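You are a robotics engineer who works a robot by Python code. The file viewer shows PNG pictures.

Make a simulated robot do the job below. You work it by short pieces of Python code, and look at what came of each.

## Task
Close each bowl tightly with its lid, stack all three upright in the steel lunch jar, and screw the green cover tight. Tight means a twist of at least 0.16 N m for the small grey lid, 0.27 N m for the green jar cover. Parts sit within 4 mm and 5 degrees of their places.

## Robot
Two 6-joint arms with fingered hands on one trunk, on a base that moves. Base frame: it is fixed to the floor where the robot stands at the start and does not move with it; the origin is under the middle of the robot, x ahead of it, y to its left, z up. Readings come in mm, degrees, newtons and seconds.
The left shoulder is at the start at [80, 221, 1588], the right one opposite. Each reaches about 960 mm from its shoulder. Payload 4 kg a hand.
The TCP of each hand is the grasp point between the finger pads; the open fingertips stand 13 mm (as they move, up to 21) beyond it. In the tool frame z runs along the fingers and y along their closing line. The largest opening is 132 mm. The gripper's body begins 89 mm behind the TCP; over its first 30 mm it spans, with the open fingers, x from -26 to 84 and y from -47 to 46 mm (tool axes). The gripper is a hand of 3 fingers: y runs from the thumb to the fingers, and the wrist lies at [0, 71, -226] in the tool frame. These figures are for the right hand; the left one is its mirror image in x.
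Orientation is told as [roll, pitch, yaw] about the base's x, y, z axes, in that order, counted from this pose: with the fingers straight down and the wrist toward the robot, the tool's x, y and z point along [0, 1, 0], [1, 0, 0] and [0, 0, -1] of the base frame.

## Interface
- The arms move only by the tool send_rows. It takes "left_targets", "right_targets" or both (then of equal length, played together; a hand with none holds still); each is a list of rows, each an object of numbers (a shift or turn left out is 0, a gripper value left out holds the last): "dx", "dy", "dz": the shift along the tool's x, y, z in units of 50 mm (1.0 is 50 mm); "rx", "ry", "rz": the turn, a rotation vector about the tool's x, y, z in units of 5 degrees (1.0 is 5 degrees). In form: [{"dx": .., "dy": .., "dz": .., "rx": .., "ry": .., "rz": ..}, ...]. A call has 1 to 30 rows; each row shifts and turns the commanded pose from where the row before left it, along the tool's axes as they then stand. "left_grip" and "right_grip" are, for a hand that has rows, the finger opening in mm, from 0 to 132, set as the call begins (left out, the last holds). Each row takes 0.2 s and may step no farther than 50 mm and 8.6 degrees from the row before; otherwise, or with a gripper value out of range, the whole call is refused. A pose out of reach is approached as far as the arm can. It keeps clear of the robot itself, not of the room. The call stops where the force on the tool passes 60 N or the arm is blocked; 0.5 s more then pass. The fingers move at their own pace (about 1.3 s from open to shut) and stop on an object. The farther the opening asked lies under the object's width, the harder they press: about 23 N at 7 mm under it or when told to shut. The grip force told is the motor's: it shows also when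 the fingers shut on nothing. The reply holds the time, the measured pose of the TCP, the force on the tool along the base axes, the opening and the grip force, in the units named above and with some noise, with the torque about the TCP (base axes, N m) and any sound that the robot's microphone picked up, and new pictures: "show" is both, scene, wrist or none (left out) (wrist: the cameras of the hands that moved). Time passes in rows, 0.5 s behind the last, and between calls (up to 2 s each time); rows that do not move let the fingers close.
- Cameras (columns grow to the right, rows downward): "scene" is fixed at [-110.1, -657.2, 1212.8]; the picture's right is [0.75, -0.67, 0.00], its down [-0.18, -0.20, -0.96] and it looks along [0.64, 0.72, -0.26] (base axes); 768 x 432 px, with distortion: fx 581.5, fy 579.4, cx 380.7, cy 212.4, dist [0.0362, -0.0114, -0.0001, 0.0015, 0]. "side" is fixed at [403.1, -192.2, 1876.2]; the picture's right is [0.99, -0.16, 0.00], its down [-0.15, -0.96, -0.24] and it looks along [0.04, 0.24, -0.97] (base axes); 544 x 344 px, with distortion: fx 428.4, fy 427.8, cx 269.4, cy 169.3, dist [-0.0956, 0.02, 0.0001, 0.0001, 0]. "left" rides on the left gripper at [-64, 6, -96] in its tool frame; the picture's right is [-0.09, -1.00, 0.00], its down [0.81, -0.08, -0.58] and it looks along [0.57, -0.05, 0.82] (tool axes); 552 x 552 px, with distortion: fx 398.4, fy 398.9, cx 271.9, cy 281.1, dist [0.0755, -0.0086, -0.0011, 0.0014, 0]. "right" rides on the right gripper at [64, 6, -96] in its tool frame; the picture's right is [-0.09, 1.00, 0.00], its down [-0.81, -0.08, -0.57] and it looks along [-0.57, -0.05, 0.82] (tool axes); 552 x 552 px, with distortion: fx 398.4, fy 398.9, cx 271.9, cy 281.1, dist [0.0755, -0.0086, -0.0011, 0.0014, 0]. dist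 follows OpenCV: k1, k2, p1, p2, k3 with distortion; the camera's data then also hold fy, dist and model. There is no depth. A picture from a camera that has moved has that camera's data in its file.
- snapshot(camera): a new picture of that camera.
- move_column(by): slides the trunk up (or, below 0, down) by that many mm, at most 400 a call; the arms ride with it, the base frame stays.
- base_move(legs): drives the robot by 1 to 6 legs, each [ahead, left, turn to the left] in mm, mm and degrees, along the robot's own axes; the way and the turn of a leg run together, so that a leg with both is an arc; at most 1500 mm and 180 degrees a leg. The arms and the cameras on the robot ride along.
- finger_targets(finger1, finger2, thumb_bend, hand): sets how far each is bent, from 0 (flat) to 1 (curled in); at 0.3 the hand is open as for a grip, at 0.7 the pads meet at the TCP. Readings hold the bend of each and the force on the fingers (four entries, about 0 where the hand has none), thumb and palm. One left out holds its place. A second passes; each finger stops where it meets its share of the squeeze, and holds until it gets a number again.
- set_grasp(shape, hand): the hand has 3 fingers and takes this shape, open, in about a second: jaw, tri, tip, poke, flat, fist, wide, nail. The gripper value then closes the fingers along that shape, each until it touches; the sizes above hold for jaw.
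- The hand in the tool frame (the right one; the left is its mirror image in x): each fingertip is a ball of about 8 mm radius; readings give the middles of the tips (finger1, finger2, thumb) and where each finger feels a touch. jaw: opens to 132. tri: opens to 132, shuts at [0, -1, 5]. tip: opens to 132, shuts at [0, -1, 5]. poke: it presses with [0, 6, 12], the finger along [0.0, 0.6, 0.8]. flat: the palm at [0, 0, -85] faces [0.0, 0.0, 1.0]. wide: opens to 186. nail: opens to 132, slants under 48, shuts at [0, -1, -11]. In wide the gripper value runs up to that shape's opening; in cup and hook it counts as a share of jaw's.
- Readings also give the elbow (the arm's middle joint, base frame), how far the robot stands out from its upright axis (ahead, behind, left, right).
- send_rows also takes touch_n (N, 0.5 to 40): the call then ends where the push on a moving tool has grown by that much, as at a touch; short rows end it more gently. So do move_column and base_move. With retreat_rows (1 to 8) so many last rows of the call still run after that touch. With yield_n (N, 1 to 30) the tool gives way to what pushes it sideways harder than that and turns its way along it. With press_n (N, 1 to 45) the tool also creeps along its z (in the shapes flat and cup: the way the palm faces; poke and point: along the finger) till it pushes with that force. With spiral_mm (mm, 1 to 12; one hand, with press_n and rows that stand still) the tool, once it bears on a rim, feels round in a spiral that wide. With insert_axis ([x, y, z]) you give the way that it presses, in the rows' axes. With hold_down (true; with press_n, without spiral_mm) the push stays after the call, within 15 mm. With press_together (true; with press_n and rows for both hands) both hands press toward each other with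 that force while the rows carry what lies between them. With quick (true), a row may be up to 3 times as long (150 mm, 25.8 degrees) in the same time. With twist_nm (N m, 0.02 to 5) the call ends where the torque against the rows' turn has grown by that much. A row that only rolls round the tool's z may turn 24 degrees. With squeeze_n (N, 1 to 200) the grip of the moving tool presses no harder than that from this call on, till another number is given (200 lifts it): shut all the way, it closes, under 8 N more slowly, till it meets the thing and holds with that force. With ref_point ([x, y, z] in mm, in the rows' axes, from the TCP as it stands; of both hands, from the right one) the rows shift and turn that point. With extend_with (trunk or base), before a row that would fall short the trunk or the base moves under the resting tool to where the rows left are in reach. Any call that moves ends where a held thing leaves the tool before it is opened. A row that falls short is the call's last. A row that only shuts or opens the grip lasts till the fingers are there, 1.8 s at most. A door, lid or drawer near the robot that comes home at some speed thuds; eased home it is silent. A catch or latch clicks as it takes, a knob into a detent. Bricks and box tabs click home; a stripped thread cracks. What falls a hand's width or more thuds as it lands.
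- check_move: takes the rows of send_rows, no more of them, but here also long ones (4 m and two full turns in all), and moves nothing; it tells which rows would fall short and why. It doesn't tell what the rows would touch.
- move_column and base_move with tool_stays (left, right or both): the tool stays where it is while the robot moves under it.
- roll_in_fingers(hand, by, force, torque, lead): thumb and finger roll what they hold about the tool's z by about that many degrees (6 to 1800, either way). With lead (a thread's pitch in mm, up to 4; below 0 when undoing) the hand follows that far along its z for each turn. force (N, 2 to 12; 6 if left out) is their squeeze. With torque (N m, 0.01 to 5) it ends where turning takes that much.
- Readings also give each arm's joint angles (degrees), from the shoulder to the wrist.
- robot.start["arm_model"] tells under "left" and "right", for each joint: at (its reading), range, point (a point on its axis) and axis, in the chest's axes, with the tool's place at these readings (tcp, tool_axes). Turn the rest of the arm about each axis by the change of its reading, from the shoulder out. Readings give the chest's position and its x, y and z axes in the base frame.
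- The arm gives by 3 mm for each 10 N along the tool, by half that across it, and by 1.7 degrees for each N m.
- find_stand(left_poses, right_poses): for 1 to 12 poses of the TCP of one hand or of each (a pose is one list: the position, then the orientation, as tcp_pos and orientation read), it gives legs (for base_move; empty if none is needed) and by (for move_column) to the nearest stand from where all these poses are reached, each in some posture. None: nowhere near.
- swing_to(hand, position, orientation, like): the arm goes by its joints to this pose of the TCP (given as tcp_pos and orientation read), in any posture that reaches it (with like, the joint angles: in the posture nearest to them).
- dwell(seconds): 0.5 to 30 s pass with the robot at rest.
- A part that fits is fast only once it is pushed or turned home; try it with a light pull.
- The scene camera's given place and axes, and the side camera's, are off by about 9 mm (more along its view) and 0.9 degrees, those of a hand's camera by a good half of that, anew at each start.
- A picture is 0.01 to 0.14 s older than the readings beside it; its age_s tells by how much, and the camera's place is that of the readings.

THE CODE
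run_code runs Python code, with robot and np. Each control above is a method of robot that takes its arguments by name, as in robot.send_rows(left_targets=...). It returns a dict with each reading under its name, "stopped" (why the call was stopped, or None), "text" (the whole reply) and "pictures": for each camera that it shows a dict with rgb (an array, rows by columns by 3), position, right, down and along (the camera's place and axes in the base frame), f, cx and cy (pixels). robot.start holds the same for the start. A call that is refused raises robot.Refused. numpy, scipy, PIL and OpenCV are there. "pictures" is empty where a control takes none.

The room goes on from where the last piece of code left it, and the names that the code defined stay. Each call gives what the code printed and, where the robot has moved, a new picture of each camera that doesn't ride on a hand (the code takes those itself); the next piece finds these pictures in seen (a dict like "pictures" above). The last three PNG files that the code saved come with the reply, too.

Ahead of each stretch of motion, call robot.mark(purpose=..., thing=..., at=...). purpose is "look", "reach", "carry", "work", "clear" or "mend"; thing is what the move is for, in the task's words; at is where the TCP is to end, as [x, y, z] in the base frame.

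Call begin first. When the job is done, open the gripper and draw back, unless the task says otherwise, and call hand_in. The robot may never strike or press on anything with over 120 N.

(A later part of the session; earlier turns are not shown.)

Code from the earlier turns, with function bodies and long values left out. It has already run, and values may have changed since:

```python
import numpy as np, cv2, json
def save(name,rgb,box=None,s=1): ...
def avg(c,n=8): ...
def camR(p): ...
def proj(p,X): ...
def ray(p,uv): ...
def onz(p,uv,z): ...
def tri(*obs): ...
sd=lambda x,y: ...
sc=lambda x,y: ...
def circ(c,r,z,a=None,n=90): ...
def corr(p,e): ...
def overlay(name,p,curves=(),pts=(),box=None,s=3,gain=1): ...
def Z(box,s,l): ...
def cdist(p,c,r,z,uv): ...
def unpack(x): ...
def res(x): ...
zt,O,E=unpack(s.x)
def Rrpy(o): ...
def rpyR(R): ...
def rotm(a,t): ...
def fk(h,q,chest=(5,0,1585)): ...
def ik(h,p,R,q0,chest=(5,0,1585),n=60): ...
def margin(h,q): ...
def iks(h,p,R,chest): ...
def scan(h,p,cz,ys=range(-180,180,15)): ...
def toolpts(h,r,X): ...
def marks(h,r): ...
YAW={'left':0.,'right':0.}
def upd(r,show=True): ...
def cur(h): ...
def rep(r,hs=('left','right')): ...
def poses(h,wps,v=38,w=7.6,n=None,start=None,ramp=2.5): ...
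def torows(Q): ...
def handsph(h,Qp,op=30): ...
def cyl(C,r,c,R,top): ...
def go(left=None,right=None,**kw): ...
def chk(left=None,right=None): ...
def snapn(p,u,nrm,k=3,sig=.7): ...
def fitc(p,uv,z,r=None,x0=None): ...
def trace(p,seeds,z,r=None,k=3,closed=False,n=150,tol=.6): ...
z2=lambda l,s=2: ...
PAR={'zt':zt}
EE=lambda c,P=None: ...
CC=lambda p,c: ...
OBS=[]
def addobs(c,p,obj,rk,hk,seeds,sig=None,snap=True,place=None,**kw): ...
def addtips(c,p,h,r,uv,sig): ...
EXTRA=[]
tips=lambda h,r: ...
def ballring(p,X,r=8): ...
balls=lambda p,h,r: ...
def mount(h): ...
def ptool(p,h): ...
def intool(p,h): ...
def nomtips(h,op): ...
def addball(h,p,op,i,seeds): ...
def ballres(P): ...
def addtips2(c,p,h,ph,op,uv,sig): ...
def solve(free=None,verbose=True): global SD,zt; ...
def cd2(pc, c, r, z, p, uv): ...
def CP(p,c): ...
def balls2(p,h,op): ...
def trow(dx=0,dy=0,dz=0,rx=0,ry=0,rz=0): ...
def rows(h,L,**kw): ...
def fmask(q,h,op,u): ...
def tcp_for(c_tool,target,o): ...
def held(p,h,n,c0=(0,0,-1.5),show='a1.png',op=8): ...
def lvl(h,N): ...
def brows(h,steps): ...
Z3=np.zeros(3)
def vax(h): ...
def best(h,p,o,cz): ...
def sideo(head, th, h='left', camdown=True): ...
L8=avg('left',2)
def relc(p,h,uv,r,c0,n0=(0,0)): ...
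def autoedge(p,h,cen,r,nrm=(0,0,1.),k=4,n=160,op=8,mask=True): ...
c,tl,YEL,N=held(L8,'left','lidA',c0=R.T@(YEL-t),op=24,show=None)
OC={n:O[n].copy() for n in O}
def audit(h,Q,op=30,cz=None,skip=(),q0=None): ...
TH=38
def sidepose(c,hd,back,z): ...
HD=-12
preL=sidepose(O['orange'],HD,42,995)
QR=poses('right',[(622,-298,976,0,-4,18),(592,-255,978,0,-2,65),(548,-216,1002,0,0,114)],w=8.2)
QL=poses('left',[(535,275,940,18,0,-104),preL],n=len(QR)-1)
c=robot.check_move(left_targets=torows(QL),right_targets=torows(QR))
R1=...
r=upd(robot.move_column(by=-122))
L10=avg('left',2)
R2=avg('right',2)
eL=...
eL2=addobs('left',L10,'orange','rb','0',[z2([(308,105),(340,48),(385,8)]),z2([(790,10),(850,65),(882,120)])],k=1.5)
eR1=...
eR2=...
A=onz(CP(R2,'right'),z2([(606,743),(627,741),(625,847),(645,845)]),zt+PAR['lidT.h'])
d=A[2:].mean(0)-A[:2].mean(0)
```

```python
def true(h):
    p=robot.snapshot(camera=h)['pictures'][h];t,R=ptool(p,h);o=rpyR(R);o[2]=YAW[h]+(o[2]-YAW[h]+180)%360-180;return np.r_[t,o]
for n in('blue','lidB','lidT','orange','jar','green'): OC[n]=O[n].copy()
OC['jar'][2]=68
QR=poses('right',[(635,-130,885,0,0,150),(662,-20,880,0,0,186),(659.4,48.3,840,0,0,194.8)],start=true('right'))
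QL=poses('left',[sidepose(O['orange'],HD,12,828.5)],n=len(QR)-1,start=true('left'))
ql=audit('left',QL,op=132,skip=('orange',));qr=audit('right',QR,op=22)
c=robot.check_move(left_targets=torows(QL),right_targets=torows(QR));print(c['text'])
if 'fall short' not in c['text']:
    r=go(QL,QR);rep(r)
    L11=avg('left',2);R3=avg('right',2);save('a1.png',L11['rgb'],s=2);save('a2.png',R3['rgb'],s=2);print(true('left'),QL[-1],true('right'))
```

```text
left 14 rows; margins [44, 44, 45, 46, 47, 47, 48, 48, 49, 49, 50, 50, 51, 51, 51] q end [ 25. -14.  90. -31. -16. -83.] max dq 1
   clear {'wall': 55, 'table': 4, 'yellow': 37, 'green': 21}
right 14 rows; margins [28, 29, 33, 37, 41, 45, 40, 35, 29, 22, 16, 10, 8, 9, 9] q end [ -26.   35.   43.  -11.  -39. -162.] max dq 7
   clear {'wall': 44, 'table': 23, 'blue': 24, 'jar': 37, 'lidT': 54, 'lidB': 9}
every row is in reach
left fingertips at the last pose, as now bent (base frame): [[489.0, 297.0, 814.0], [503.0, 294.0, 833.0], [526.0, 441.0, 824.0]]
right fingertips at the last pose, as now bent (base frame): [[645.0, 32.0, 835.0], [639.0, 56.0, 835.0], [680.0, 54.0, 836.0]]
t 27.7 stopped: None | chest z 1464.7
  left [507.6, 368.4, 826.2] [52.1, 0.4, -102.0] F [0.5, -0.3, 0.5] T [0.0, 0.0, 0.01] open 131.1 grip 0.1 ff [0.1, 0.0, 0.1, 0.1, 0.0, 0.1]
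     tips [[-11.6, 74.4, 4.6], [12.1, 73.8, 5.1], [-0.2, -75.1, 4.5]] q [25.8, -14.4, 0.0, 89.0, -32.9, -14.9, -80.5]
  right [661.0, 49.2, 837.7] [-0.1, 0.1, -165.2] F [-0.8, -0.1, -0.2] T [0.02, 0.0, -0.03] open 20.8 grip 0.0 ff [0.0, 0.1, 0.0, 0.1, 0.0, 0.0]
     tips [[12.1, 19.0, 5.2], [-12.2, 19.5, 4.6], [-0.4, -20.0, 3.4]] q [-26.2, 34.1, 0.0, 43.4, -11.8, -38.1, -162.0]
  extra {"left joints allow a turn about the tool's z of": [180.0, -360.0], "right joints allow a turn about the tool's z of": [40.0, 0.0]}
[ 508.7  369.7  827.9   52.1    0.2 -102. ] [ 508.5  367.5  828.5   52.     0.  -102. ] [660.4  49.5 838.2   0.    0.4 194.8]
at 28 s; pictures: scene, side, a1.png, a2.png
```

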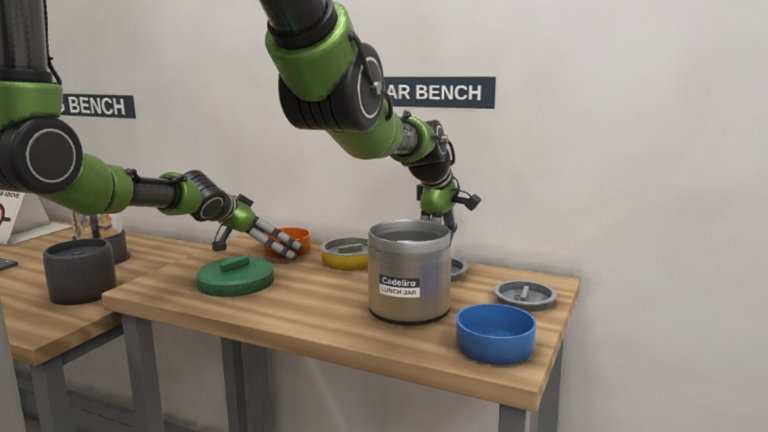

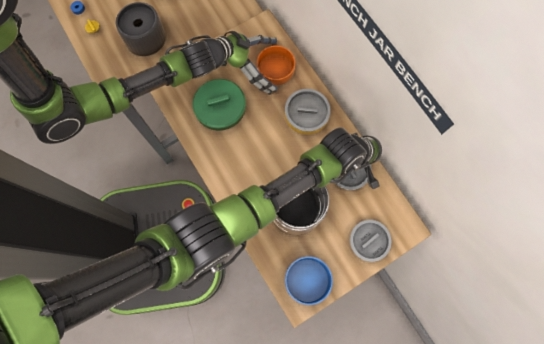

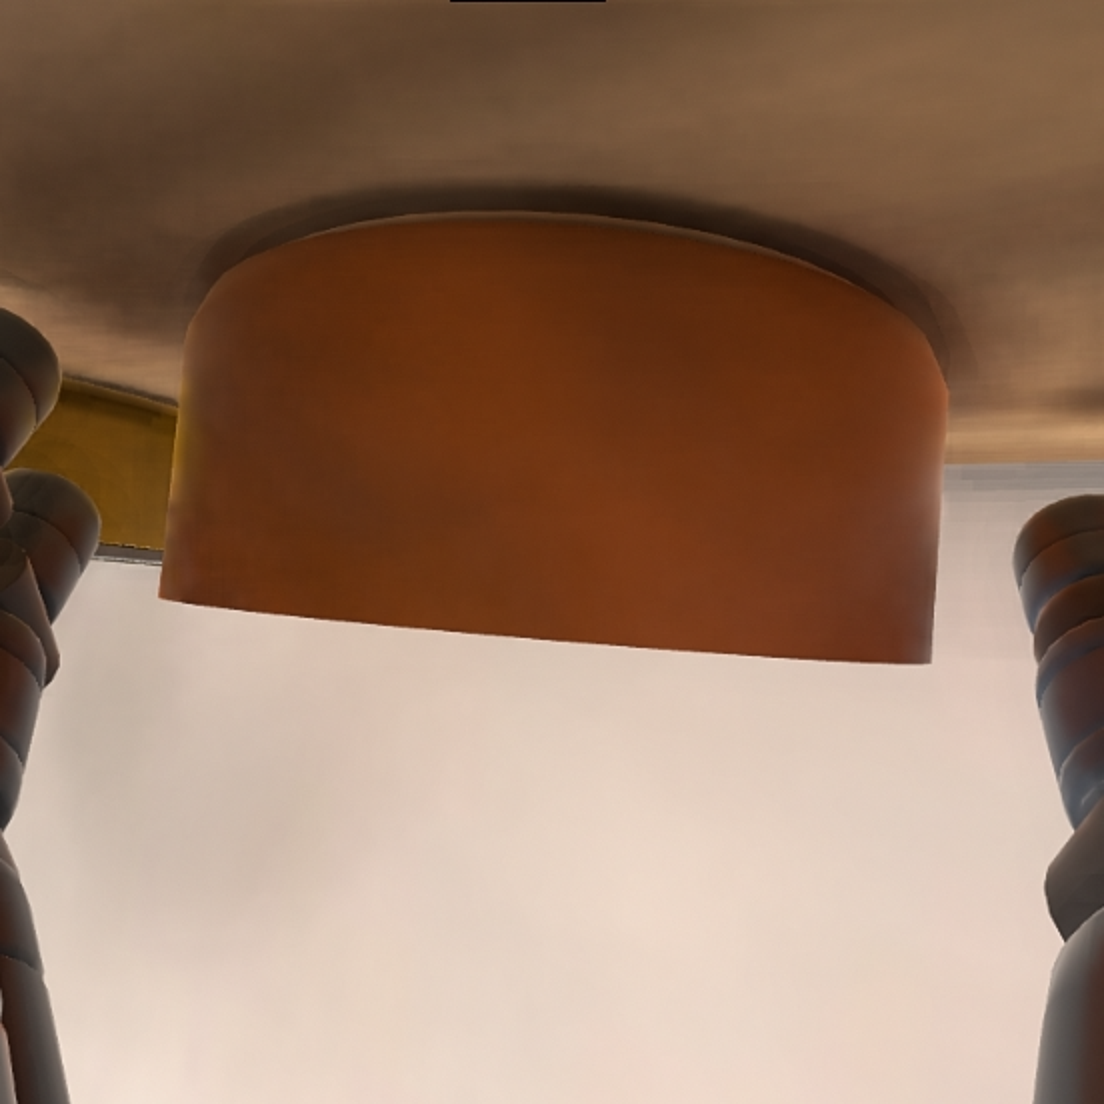

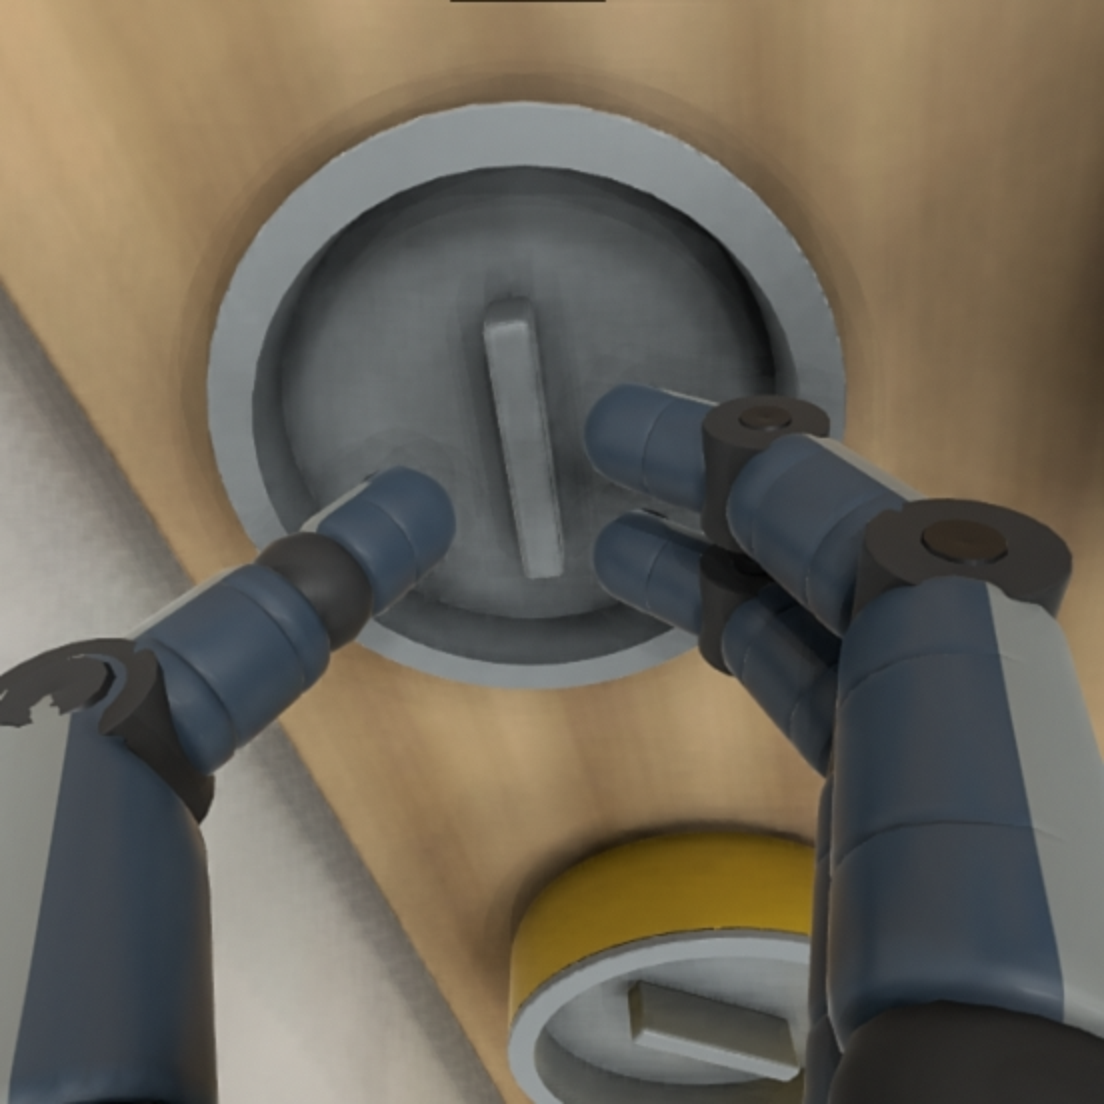

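```python
PAR['lidB.ri']=48.5
e=[addobs('right',R3,'lidB','r','h',[z2([(245,530),(207,390),(280,200),(520,101),(760,190),(846,380)]),z2([(375,650),(530,688),(680,655)])]),
addobs('right',R3,'lidB','ri','h',[z2([(290,520),(252,400),(320,235),(520,166),(720,232),(798,380)]),z2([(385,622),(530,664),(662,630)])])]
PAR['yc.x'],PAR['yc.y'],PAR['yc.h']=YEL[0],YEL[1],YEL[2]-zt
def addraw(c,p,place,rk,hk,uv,sig=None): OBS.append((c,p,place,rk,hk,uv,sig or .35*np.sqrt(max(1,len(uv)/8))))
c,tl,rms,e8=autoedge(L8,'left',(5.7,1.1,33.7),PAR['lidA.ri'],op=24);addraw('left',L8,'yc','lidA.ri','yc.h',e8)
uv=trace(CC(R3,'right'),z2([(560,1095),(533,1055),(570,1005),(680,962),(800,958)]),YEL[2],r=PAR['lidA.ri'],k=1.5);addraw('right',R3,'yc','lidA.ri','yc.h',uv);e.append(uv)
solve()
np.set_printoptions(precision=2)
print(relc(R3,'right',e[1],PAR['lidB.ri'],20),relc(R3,'right',e[0],PAR['lidB.r'],20))
A=onz(CP(R3,'right'),z2([(484,322),(533,319),(527,576),(564,574)]),zt+PAR['lidB.h']);d=A[2:].mean(0)-A[:2].mean(0);print(A.mean(0),np.linalg.norm(d),np.degrees(np.arctan2(d[1],d[0])))
overlay('a1.png',R3,[],e,s=1.7)
```

```text
cost 106.3 zt 804.1±0.5 ball 8.36
  blue x=502.1±0.5 y=-208.9±0.4 r=56.1±0.2 h=40.5±0.7 ri=52.8±0.2
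  green x=352.6±1.1 y=281.3±1.6 r=70.9±0.7 h=19.2±1.3
  jar x=505.1±0.5 y=-29.2±0.4 r=66.4±0.6 h=134.6±0.9 rb=68.0±0.3
  lidA x=408.8±0.4 y=109.0±0.4 r=59.8±0.2 h=13.2±0.5 ri=52.4±0.2
  lidB x=661.2±0.6 y=49.9±0.7 r=55.9±0.3 h=13.1±0.5 ri=48.4±0.3
  lidT x=674.6±0.8 y=-139.3±0.6 r=52.2±0.2 h=12.8±0.8 ri=44.5±0.2
  orange x=520.3±0.6 y=365.5±0.6 r=52.1±0.2 h=36.5±0.2 ri=48.8±0.2 rb=50.4±0.2
  yc x=580.1±0.7 y=220.6±0.8 h=31.2±0.8
  yellow x=579.3±0.5 y=221.1±0.5 r=59.9±0.1 h=28.7±0.4 ri=56.6±0.2 rb=58.0±0.5
  scene [-2.13, 4.79, -23.0, -0.05, 0.18, -0.77] [2.62, 2.36, 1.86, 0.13, 0.14, 0.12]
  side [2.41, -1.39, -2.87, -0.59, -0.34, 0.05] [3.95, 4.13, 2.27, 0.22, 0.21, 0.13]
  left [-1.58, 2.15, 6.18, 0.05, 0.06, 0.74] [0.31, 0.22, 0.39, 0.08, 0.12, 0.07]
  right [3.22, 3.57, -11.8, -0.14, 0.06, -0.19] [0.35, 0.31, 0.44, 0.11, 0.13, 0.11]
  rms [('~0', 'yellow.r', 0.1), ('~0', 'yellow.ri', 0.11), ('~0', 'orange.r', 0.1), ('~1', 'lidA.r', 0.26), ('~1', 'lidA.ri', 0.12), ('~1', 'yellow.r', 0.12), ('~1', 'jar.rb', 0.11), ('~2', 'blue.r', 0.15), ('~3', 'lidA.r', 0.31), ('~3', 'lidA.ri', 0.27), ('~3', 'yellow.r', 0.09), ('~3', 'yellow.rb', 0.53), ('~4', 'orange.r', 0.14), ('~4', 'orange.ri', 0.1), ('~4', 'orange.rb', 0.27), ('~5', 'blue.r', 0.09), ('~5', 'blue.ri', 0.11), ('~5', 'lidT.r', 0.28), ('~5', 'lidT.ri', 0.13), ('~5', 'jar.rb', 0.1), ('~6', 'blue.r', 0.14), ('~6', 'blue.ri', 0.12), ('~6', 'lidT.r', 0.28), ('~6', 'lidT.ri', 0.21), ('~7', 'lidB.r', 0.33), ('~7', 'lidB.ri', 0.28), ('~8', 'lidA.ri', 0.15), ('~7', 'lidA.ri', 0.1)]
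  ball [1.0, 0.6, 0.9, 0.3, 0.5, 0.4, 1.3, 0.2, 1.1, 0.4, 0.4, 0.7]
  pics {'~0': [0.2, 0.6, -0.5], '~1': [0.1, 0.3, -0.2], '~2': [1.6, -0.2, 0.2], '~3': [-0.1, -0.3, 0.4], '~4': [-0.6, -0.2, 0.1], '~5': [0.2, -0.0, 0.0], '~6': [0.9, -0.3, 0.4], '~7': [-0.6, -0.2, -0.2], '~8': [-0.4, -0.9, -0.5]}
(array([-0.59, -0.08, 21.02]), array([-0.06,  0.21]), np.float64(0.023655944305419504)) (array([-0.49, -0.03, 21.52]), array([-0.28,  0.15]), np.float64(0.03207172832301907))
[660.95  49.03 817.11] 51.13159126455126 106.08231495702351
at 28 s; pictures: a1.png
```

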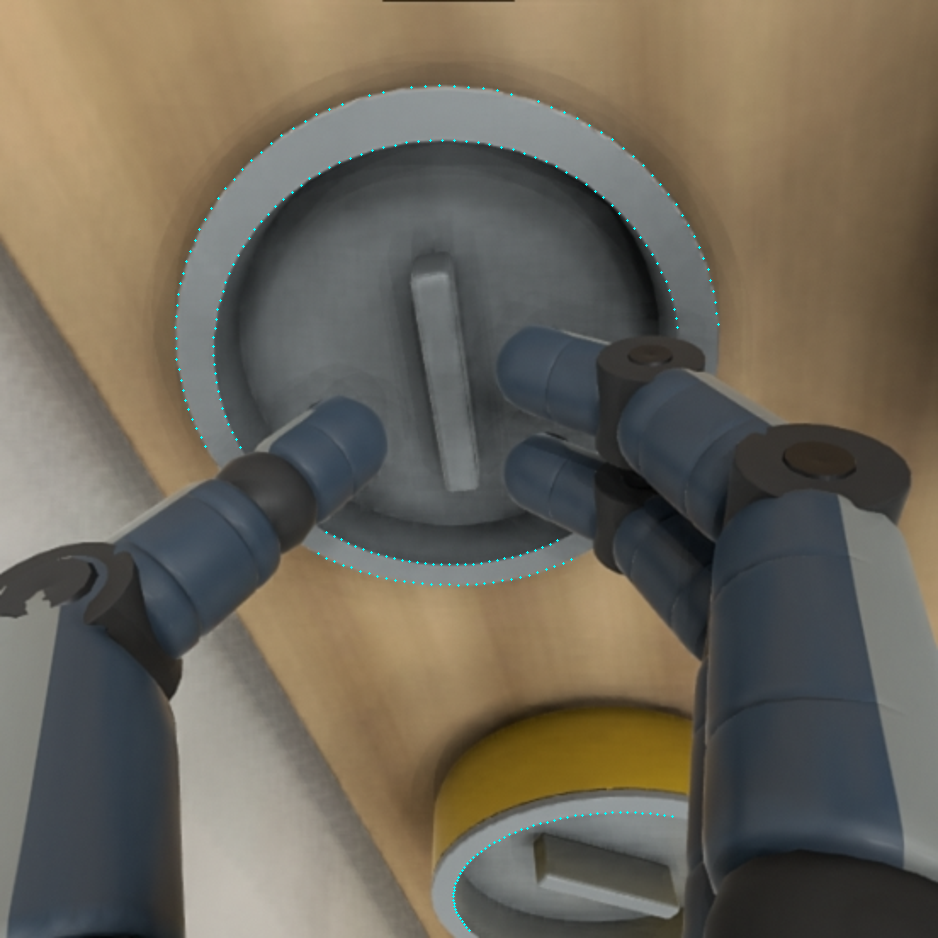

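```python
robot.mark(purpose='reach',thing='middle grey lid',at=[661,49.5,816])
r=rows('right',[trow(-.3,0,5,rz=-.4),trow(-.2,0,5,rz=-.4),trow(0,0,5)]+[trow(0,0,2)]*6,touch_n=2.5)
print(true('right'))
if r['stopped']:
    r=upd(robot.send_rows(left_targets=[trow()],right_targets=[trow()],left_grip=90,right_grip=0));rep(r)
    L12=avg('left',2);R4=avg('right',2);save('a2.png',L12['rgb'],s=2)
    c,tl,C,N=held(R4,'right','lidB')
```

```text
t 30.0 stopped: stopped in row 9 (right hand): the force on the tool changed by as much as was asked; the commanded pose now lies on the row's line, as far along as the tool got | chest z 1464.7
  right [660.4, 49.3, 816.6] [-0.2, 0.2, -164.7] F [-0.8, 0.9, 0.7] T [-0.03, 0.05, 0.0] open 21.6 grip 0.1 ff [0.5, 0.3, 0.0, 0.1, 0.0, 0.1]
     tips [[12.1, 19.0, 5.2], [-12.2, 19.5, 4.6], [-0.4, -20.0, 3.4]] q [-26.1, 36.9, 0.0, 34.3, -13.1, -32.1, -160.6]
  extra {'right_touch': [[12.2, 18.4, 14.8], [-10.4, 17.6, 14.8], None], "right joints allow a turn about the tool's z of": [30.0, 0.0], 'stopped in row 9 (right hand)': "the force on the tool changed by as much as was asked; the commanded pose now lies on the row's line, as far along as the tool got"}
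[660.36  49.71 816.65  -0.04   0.07 195.24]
t 31.6 stopped: None | chest z 1464.7
  left [507.6, 368.3, 826.1] [52.1, 0.4, -102.0] F [0.3, -0.9, 0.6] T [-0.01, 0.02, -0.03] open 95.0 grip 18.7 ff [9.7, 12.1, 0.1, 0.1, 21.4, 0.1]
     tips [[-11.9, 54.0, 5.9], [11.7, 56.1, 5.5], [0.1, -57.2, 3.7]] q [25.8, -14.4, 0.0, 89.0, -32.9, -14.9, -80.5]
  right [660.7, 49.5, 816.6] [-0.2, 0.2, -164.7] F [0.1, 0.2, 0.8] T [-0.01, 0.03, 0.02] open 4.8 grip 22.6 ff [10.5, 11.3, 0.0, 0.1, 21.3, 0.0]
     tips [[12.4, 8.8, 4.8], [-12.4, 9.4, 5.5], [-0.3, -10.6, 3.2]] q [-26.1, 37.0, 0.0, 34.2, -13.1, -32.0, -160.6]
  extra {'left_mean force': [0.22, -0.13, -0.12], 'left_touch': [[-10.8, 48.4, 6.9], [11.1, 50.5, 3.1], [0.8, -51.2, 4.7]], 'right_mean force': [-0.29, -0.12, 0.85], 'right_touch': [[11.3, 3.0, 5.4], [-11.4, 4.1, 6.2], [-0.1, -5.3, 3.5]], "left joints allow a turn about the tool's z of": [180.0, -360.0], "right joints allow a turn about the tool's z of": [30.0, 0.0]}
in hand [-0.29 -0.71 -1.78] [ 0.13 -0.7 ] 0.02 | [-0.17 -0.69 -1.26] [-0.19 -0.72] 0.04
lid top centre [661.29  50.4  818.44] tilt [-0.8  -0.13] cam TCP [660.68  49.94 816.66]
at 32 s; pictures: scene, side, a2.png, a1.png
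```

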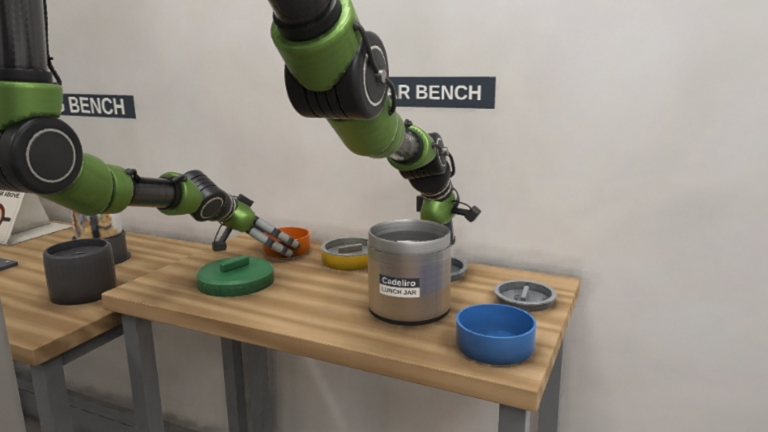

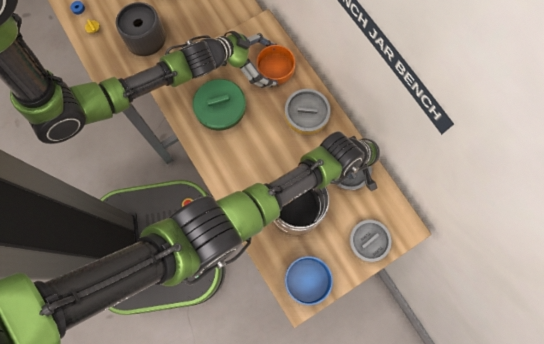

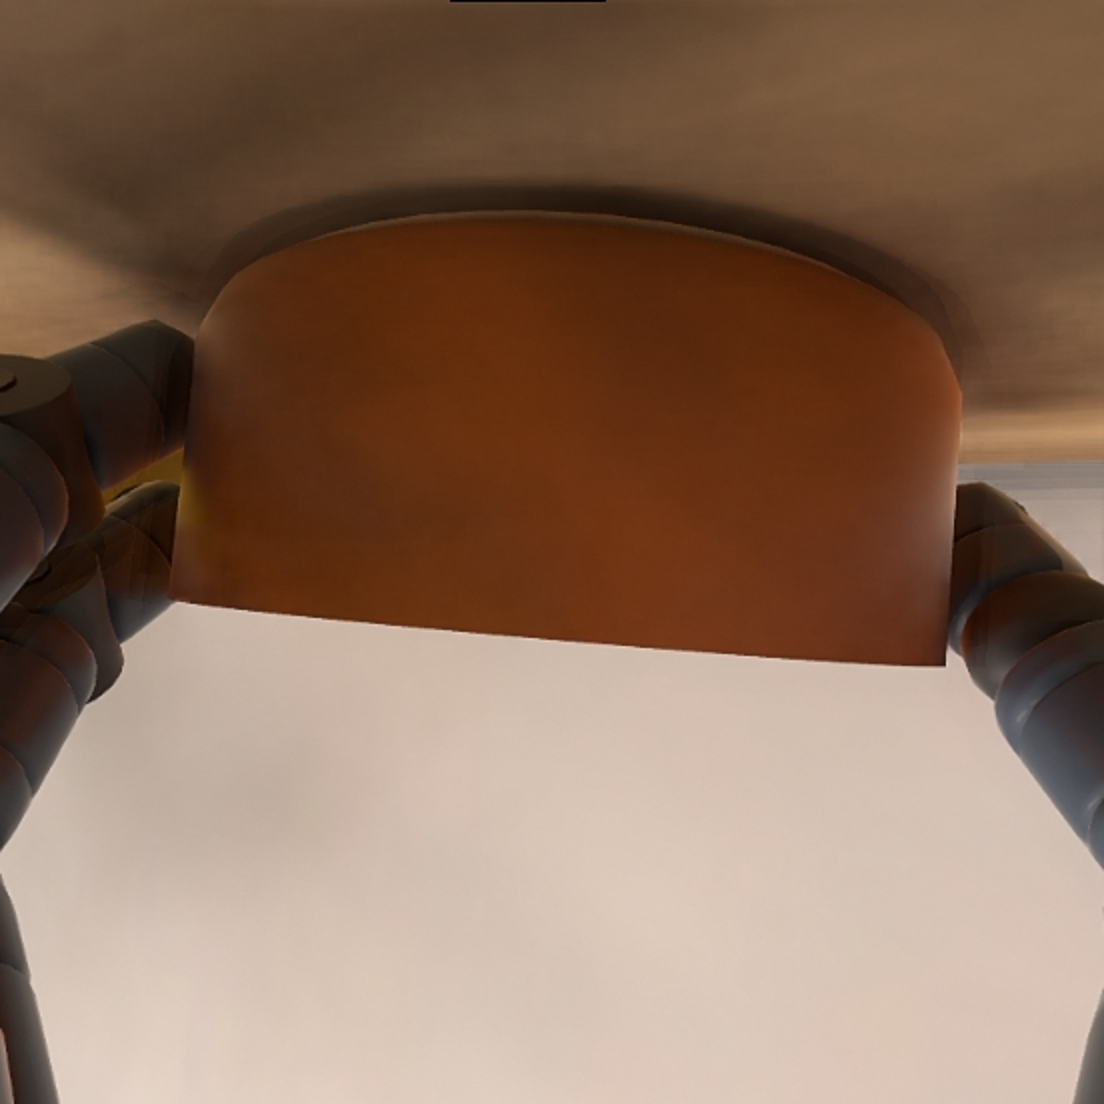

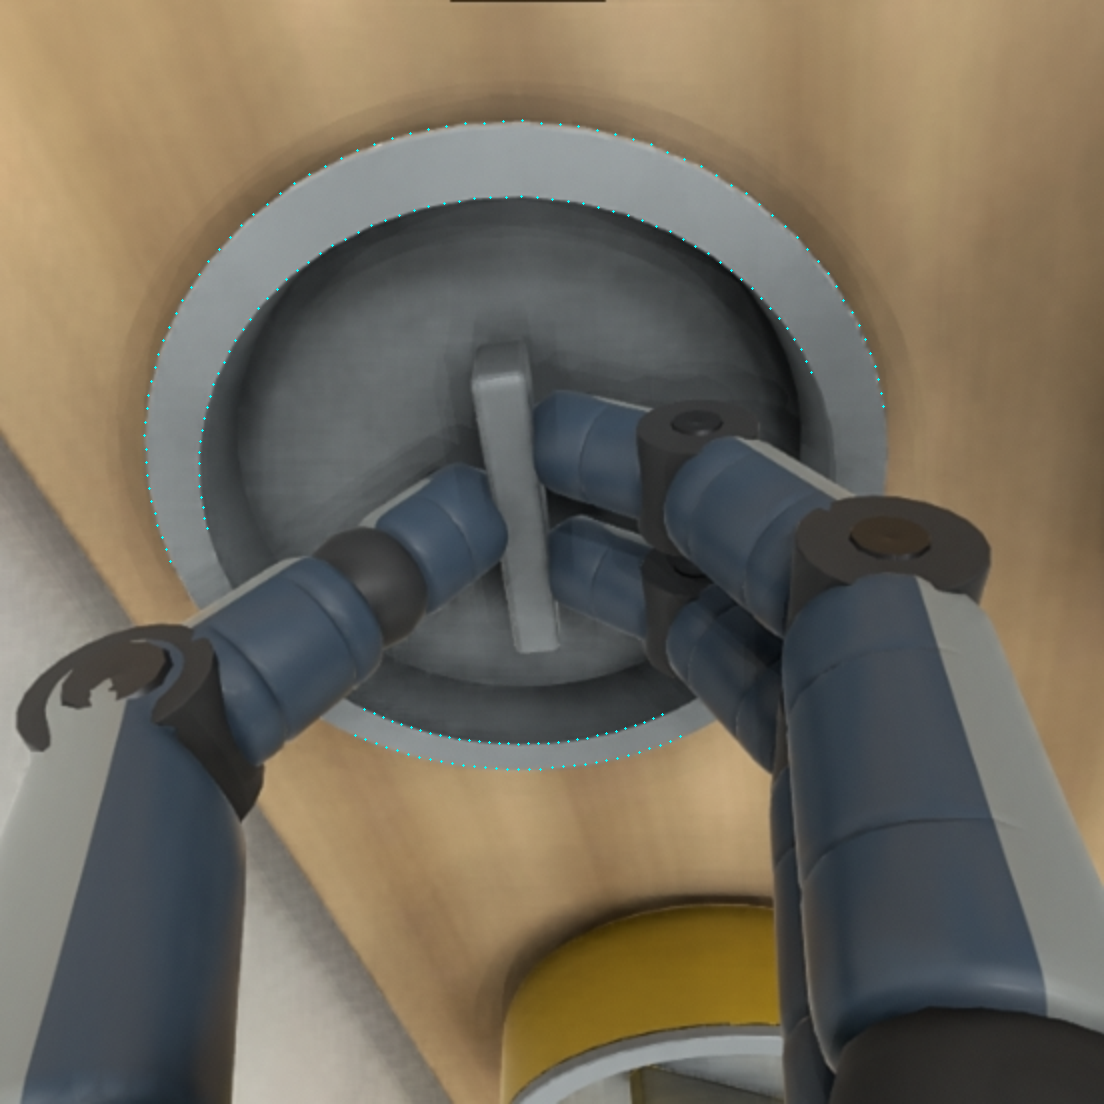

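```python
tL=true('left');RL=Rrpy(tL[3:]);pc=CC(L12,'left')
# bowl centre in the left tool frame, from its two silhouette edges
d=ray(pc,z2([(180,500),(953,530)]))[:,:2];d/=np.linalg.norm(d,axis=1)[:,None];m=d.sum(0)/np.linalg.norm(d.sum(0));ha=np.arccos(d[0]@m)
cb=pc['position'][:2]+m*PAR['orange.r']/np.sin(ha);print('bowl',cb,O['orange'])
OR_T=RL.T@(np.r_[cb,zt+PAR['orange.h']]-tL[:3]);print('rim centre in tool',OR_T)
HOLD=np.array([467,147.]);oH=sideo(20,TH);TH_=tcp_for(OR_T,(*HOLD,zt+PAR['orange.h']+7),oH);print(TH_)
oB=(0,-2.2,135);TB=tcp_for((-.3,-.7,-1.8),(*O['blue'][:2],zt+PAR['blue.h']+24),oB)
tR=true('right')
QR=poses('right',[(tR[0]+1,tR[1]-8,850,0,-.5,193),(662,-55,880,0,-1,178),(622,-150,886,0,-2,158),(TB[0]+18,TB[1]+4,882,0,-2.2,138),(*TB,*oB)],start=tR,v=32)
QL=poses('left',[(tL[0]-2,tL[1]-5,868,*sideo(-11,TH)),(478,260,886,*sideo(5,TH)),(TH_[0]+1,TH_[1]+12,865,*sideo(19,TH)),(*TH_,*oH)],n=len(QR)-1,start=tL)
del OC['orange'],OC['lidB']
ql=audit('left',QL,op=100);qr=audit('right',QR,op=8)
print('lid-jar',min(np.linalg.norm(q[:2]-O['jar'][:2])-68-56 for q in QR))
c=robot.check_move(left_targets=torows(QL),right_targets=torows(QR));print(c['text'])
if 'fall short' not in c['text']:
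    robot.mark(purpose='carry',thing='middle grey lid (right hand) and orange bowl (left hand)',at=[float(TB[0]),float(TB[1]),846.])
    r=go(QL,QR);rep(r)
    L13=avg('left',2);R5=avg('right',2);save('a2.png',L13['rgb'],s=2);print(true('left'))
    c,tl,C,N=held(R5,'right','lidB');print(O['blue'])
```

```text
bowl [520.32 368.56] [520.3  365.49  52.06  36.53]
rim centre in tool [17.21 -1.36  1.3 ]
[456.55 141.75 834.83]
left 14 rows; margins [51, 51, 49, 45, 43, 41, 41, 41, 42, 33, 25, 18, 14, 14, 14] q end [ -42.   -8.   85.  -58. -100.   -7.] max dq 15
   clear {'table': 3, 'jar': 36, 'yellow': 46, 'green': 24}
right 14 rows; margins [10, 10, 10, 12, 13, 16, 19, 22, 25, 30, 34, 37, 40, 39, 39] q end [  -8.   -0.   98.  -30.  -75. -125.] max dq 8
   clear {'wall': 43, 'table': 0, 'blue': 8, 'jar': 42, 'lidT': 52}
lid-jar 33.358303721114424
every row is in reach
left fingertips at the last pose, as now bent (base frame): [[472.0, 89.0, 820.0], [485.0, 92.0, 840.0], [439.0, 195.0, 831.0]]
right fingertips at the last pose, as now bent (base frame): [[487.0, -212.0, 862.0], [504.0, -195.0, 862.0], [509.0, -217.0, 863.0]]
t 35.9 stopped: None | chest z 1465.4
  left [455.5, 139.8, 832.9] [52.1, 0.0, -70.0] F [0.0, -0.8, -0.1] T [0.02, 0.02, 0.03] open 94.4 grip 15.0 ff [5.7, 8.6, 0.1, 0.0, 14.2, 0.0]
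     tips [[-12.8, 54.2, 4.6], [11.7, 56.1, 5.5], [0.1, -57.2, 3.7]] q [-42.0, -7.8, 0.0, 84.4, -57.9, -99.7, -5.7]
  right [501.4, -209.6, 866.0] [0.1, -2.3, 135.2] F [0.5, -0.4, -0.2] T [0.0, 0.0, 0.02] open 4.8 grip 22.7 ff [10.3, 10.7, 0.1, 0.0, 22.3, 0.1]
     tips [[12.4, 8.8, 4.8], [-12.4, 9.4, 5.5], [-0.3, -10.6, 3.2]] q [-8.3, -0.3, 0.0, 97.4, -30.6, -74.5, -124.6]
  extra {'left_touch': [[-10.8, 49.5, 6.2], [11.2, 50.4, 4.3], [1.0, -50.3, 4.8]], 'right_touch': [[10.8, 4.1, 4.6], [-12.3, 3.5, 4.7], [-0.3, -5.5, 4.0]], "left joints allow a turn about the tool's z of": [160.0, -180.0], "right joints allow a turn about the tool's z of": [70.0, -40.0]}
[456.32 139.54 834.38  51.88  -0.1  -69.96]
in hand [-0.26 -0.52 -1.69] [-0.06 -2.  ] 0.03 | [-0.18 -0.56 -0.91] [-0.64 -2.2 ] 0.07
lid top centre [ 499.98 -209.86  869.08] tilt [ 0.32 -0.12] cam TCP [ 499.37 -209.63  867.41]
[ 502.06 -208.88   56.07   40.52]
at 36 s; pictures: scene, side, a2.png, a1.png
```

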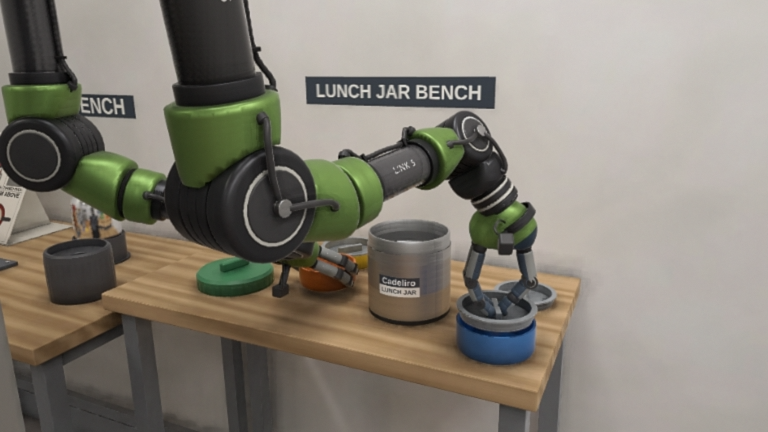

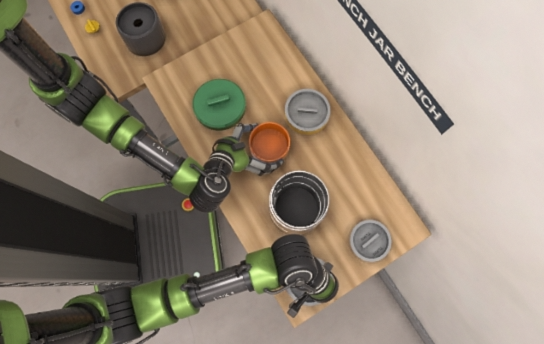

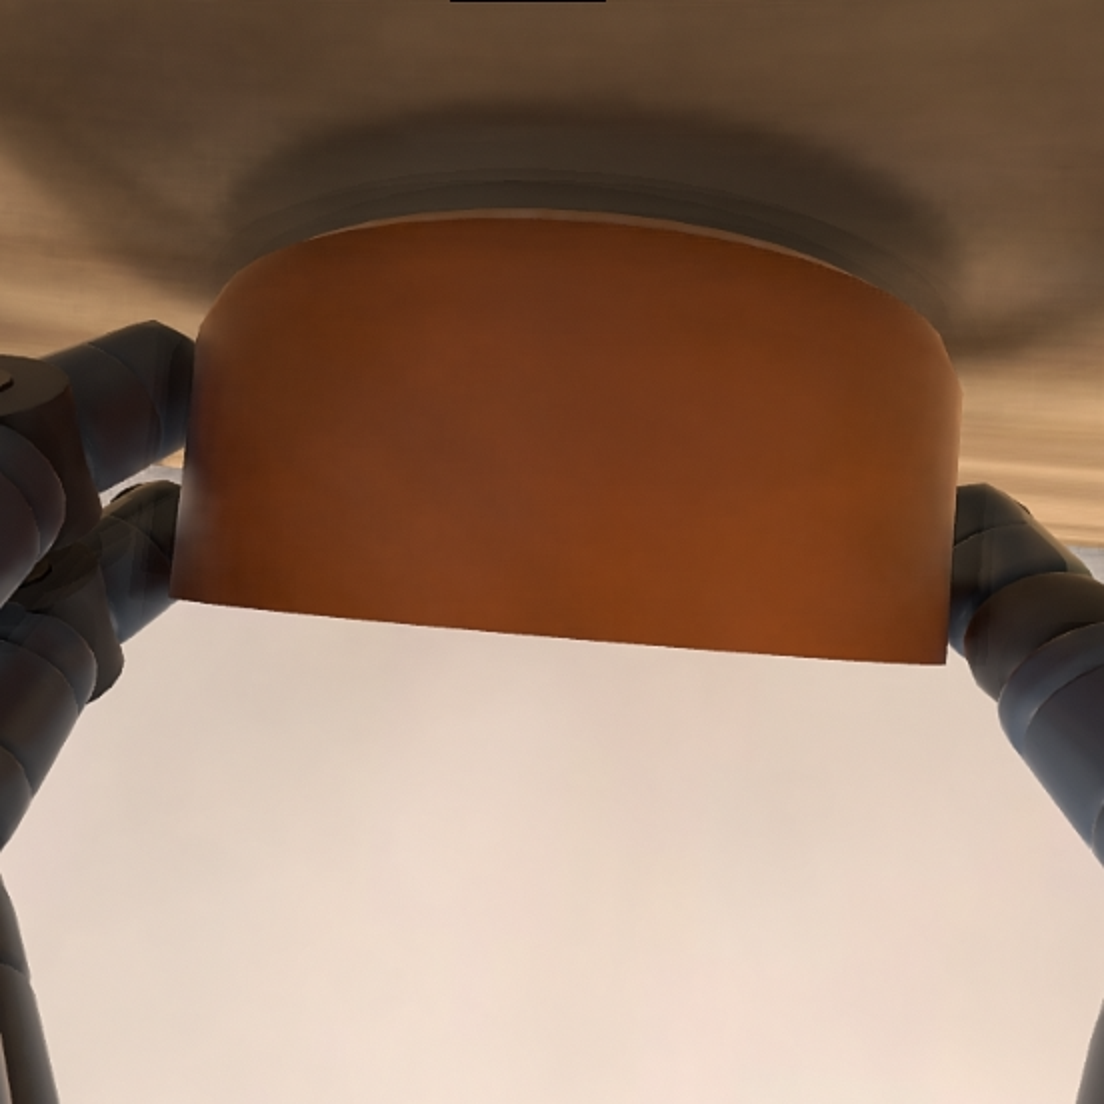

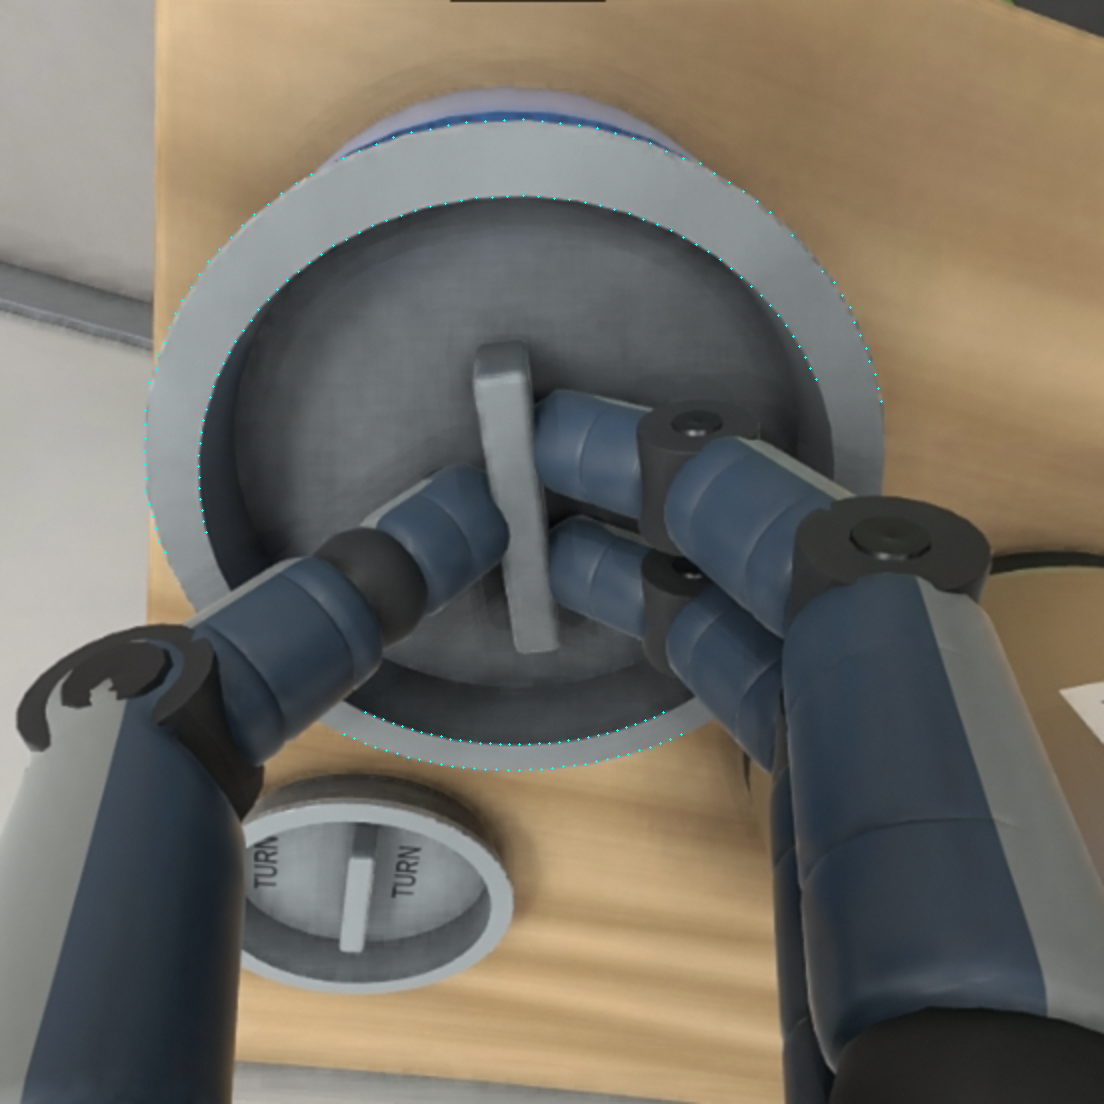

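```python
pc=CC(R5,'right')
uv=trace(pc,z2([(370,140),(440,118),(520,110),(600,120),(660,143)]),zt+PAR['blue.h'],r=PAR['blue.r'],k=1.5);xb=fitc(pc,uv,zt+PAR['blue.h'],PAR['blue.r']);print('blue by near arc',xb)
uv2=trace(pc,z2([(260,838),(360,820),(450,845),(490,900),(440,962),(350,982),(260,958)]),zt+PAR['lidT.h'],k=1.5);print('lidT',fitc(pc,uv2,zt+PAR['lidT.h']),O['lidT'])
robot.mark(purpose='carry',thing='orange bowl',at=[456,140,828])
r=rows('left',brows('left',[((0,0,-2.5),Z3)]*2+[((0,0,-1.2),Z3)]*4),touch_n=1.5);print(true('left'))
robot.mark(purpose='carry',thing='middle grey lid',at=[502,-209,846])
tgt=(O['blue'][:2]+xb[:2])/2 if np.linalg.norm(O['blue'][:2]-xb[:2])<2 else O['blue'][:2]
rv=lvl('right',N);d=tgt-C[:2];print(rv,d)
r=rows('right',brows('right',[((*(d/2),-2),rv/2)]*2+[((0,0,-3),Z3)]*8),touch_n=3)
R6=avg('right',2);c,tl,C,N=held(R6,'right','lidB');print('rim',zt+PAR['blue.h'])
S5=avg('scene',6);save('a2.png',S5['rgb'],box=(440,270,560,380),s=8)
```

```text
blue by near arc [ 501.04 -208.99   56.07]
lidT [ 675.18 -138.79   44.81] [ 674.57 -139.31   52.23   12.82]
t 37.8 stopped: stopped in row 6 (left hand): the force on the tool changed by as much as was asked; the commanded pose now lies on the row's line, as far along as the tool got | chest z 1465.4
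  left [455.3, 139.6, 826.3] [52.1, 0.1, -70.0] F [-0.5, 0.7, 1.2] T [0.01, -0.01, -0.01] open 94.4 grip 15.0 ff [5.8, 8.7, 0.0, 0.0, 14.2, 0.1]
     tips [[-12.1, 53.7, 5.1], [11.7, 56.1, 5.5], [0.1, -57.2, 3.7]] q [-41.9, -7.3, 0.0, 82.6, -57.7, -98.9, -4.6]
  extra {'left_touch': [[-10.8, 49.1, 6.2], [12.4, 51.1, 4.0], [1.0, -51.2, 4.8]], 'right_touch': [[11.0, 3.5, 5.1], [-12.1, 3.7, 4.5], [0.0, -4.8, 3.5]], "left joints allow a turn about the tool's z of": [160.0, -180.0], 'stopped in row 6 (left hand)': "the force on the tool changed by as much as was asked; the commanded pose now lies on the row's line, as far along as the tool got"}
[456.72 139.46 827.07  51.92   0.01 -69.96]
[ 0.31 -0.14 -0.01] [1.57 0.93]
t 40.2 stopped: stopped in row 9 (right hand): the force on the tool changed by as much as was asked; the commanded pose now lies on the row's line, as far along as the tool got | chest z 1465.4
  right [504.0, -209.2, 847.8] [0.1, -1.8, 135.2] F [-0.1, 0.8, 0.3] T [0.01, -0.02, -0.01] open 4.7 grip 22.6 ff [10.6, 11.1, 0.0, 0.0, 23.8, 0.1]
     tips [[12.4, 8.8, 4.8], [-12.4, 9.4, 5.5], [-0.3, -10.6, 3.2]] q [-8.6, -0.1, 0.0, 93.9, -31.6, -71.6, -122.4]
  extra {'left_touch': [[-11.6, 48.9, 6.0], [11.3, 51.0, 4.1], [1.3, -51.3, 5.4]], 'right_touch': [[11.1, 2.1, 5.3], [-11.3, 3.6, 4.7], [-0.6, -5.7, 4.1]], "right joints allow a turn about the tool's z of": [70.0, -40.0], 'stopped in row 9 (right hand)': "the force on the tool changed by as much as was asked; the commanded pose now lies on the row's line, as far along as the tool got"}
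in hand [-0.26 -0.63 -1.72] [-0.19 -1.87] 0.03 | [-0.18 -0.78 -1.1 ] [-0.55 -1.76] 0.07
lid top centre [ 504.67 -207.27  849.52] tilt [-0.02 -0.07] cam TCP [ 504.   -206.98  847.82]
rim 844.5769341439504
at 40 s; pictures: scene, side, a1.png, a2.png
```

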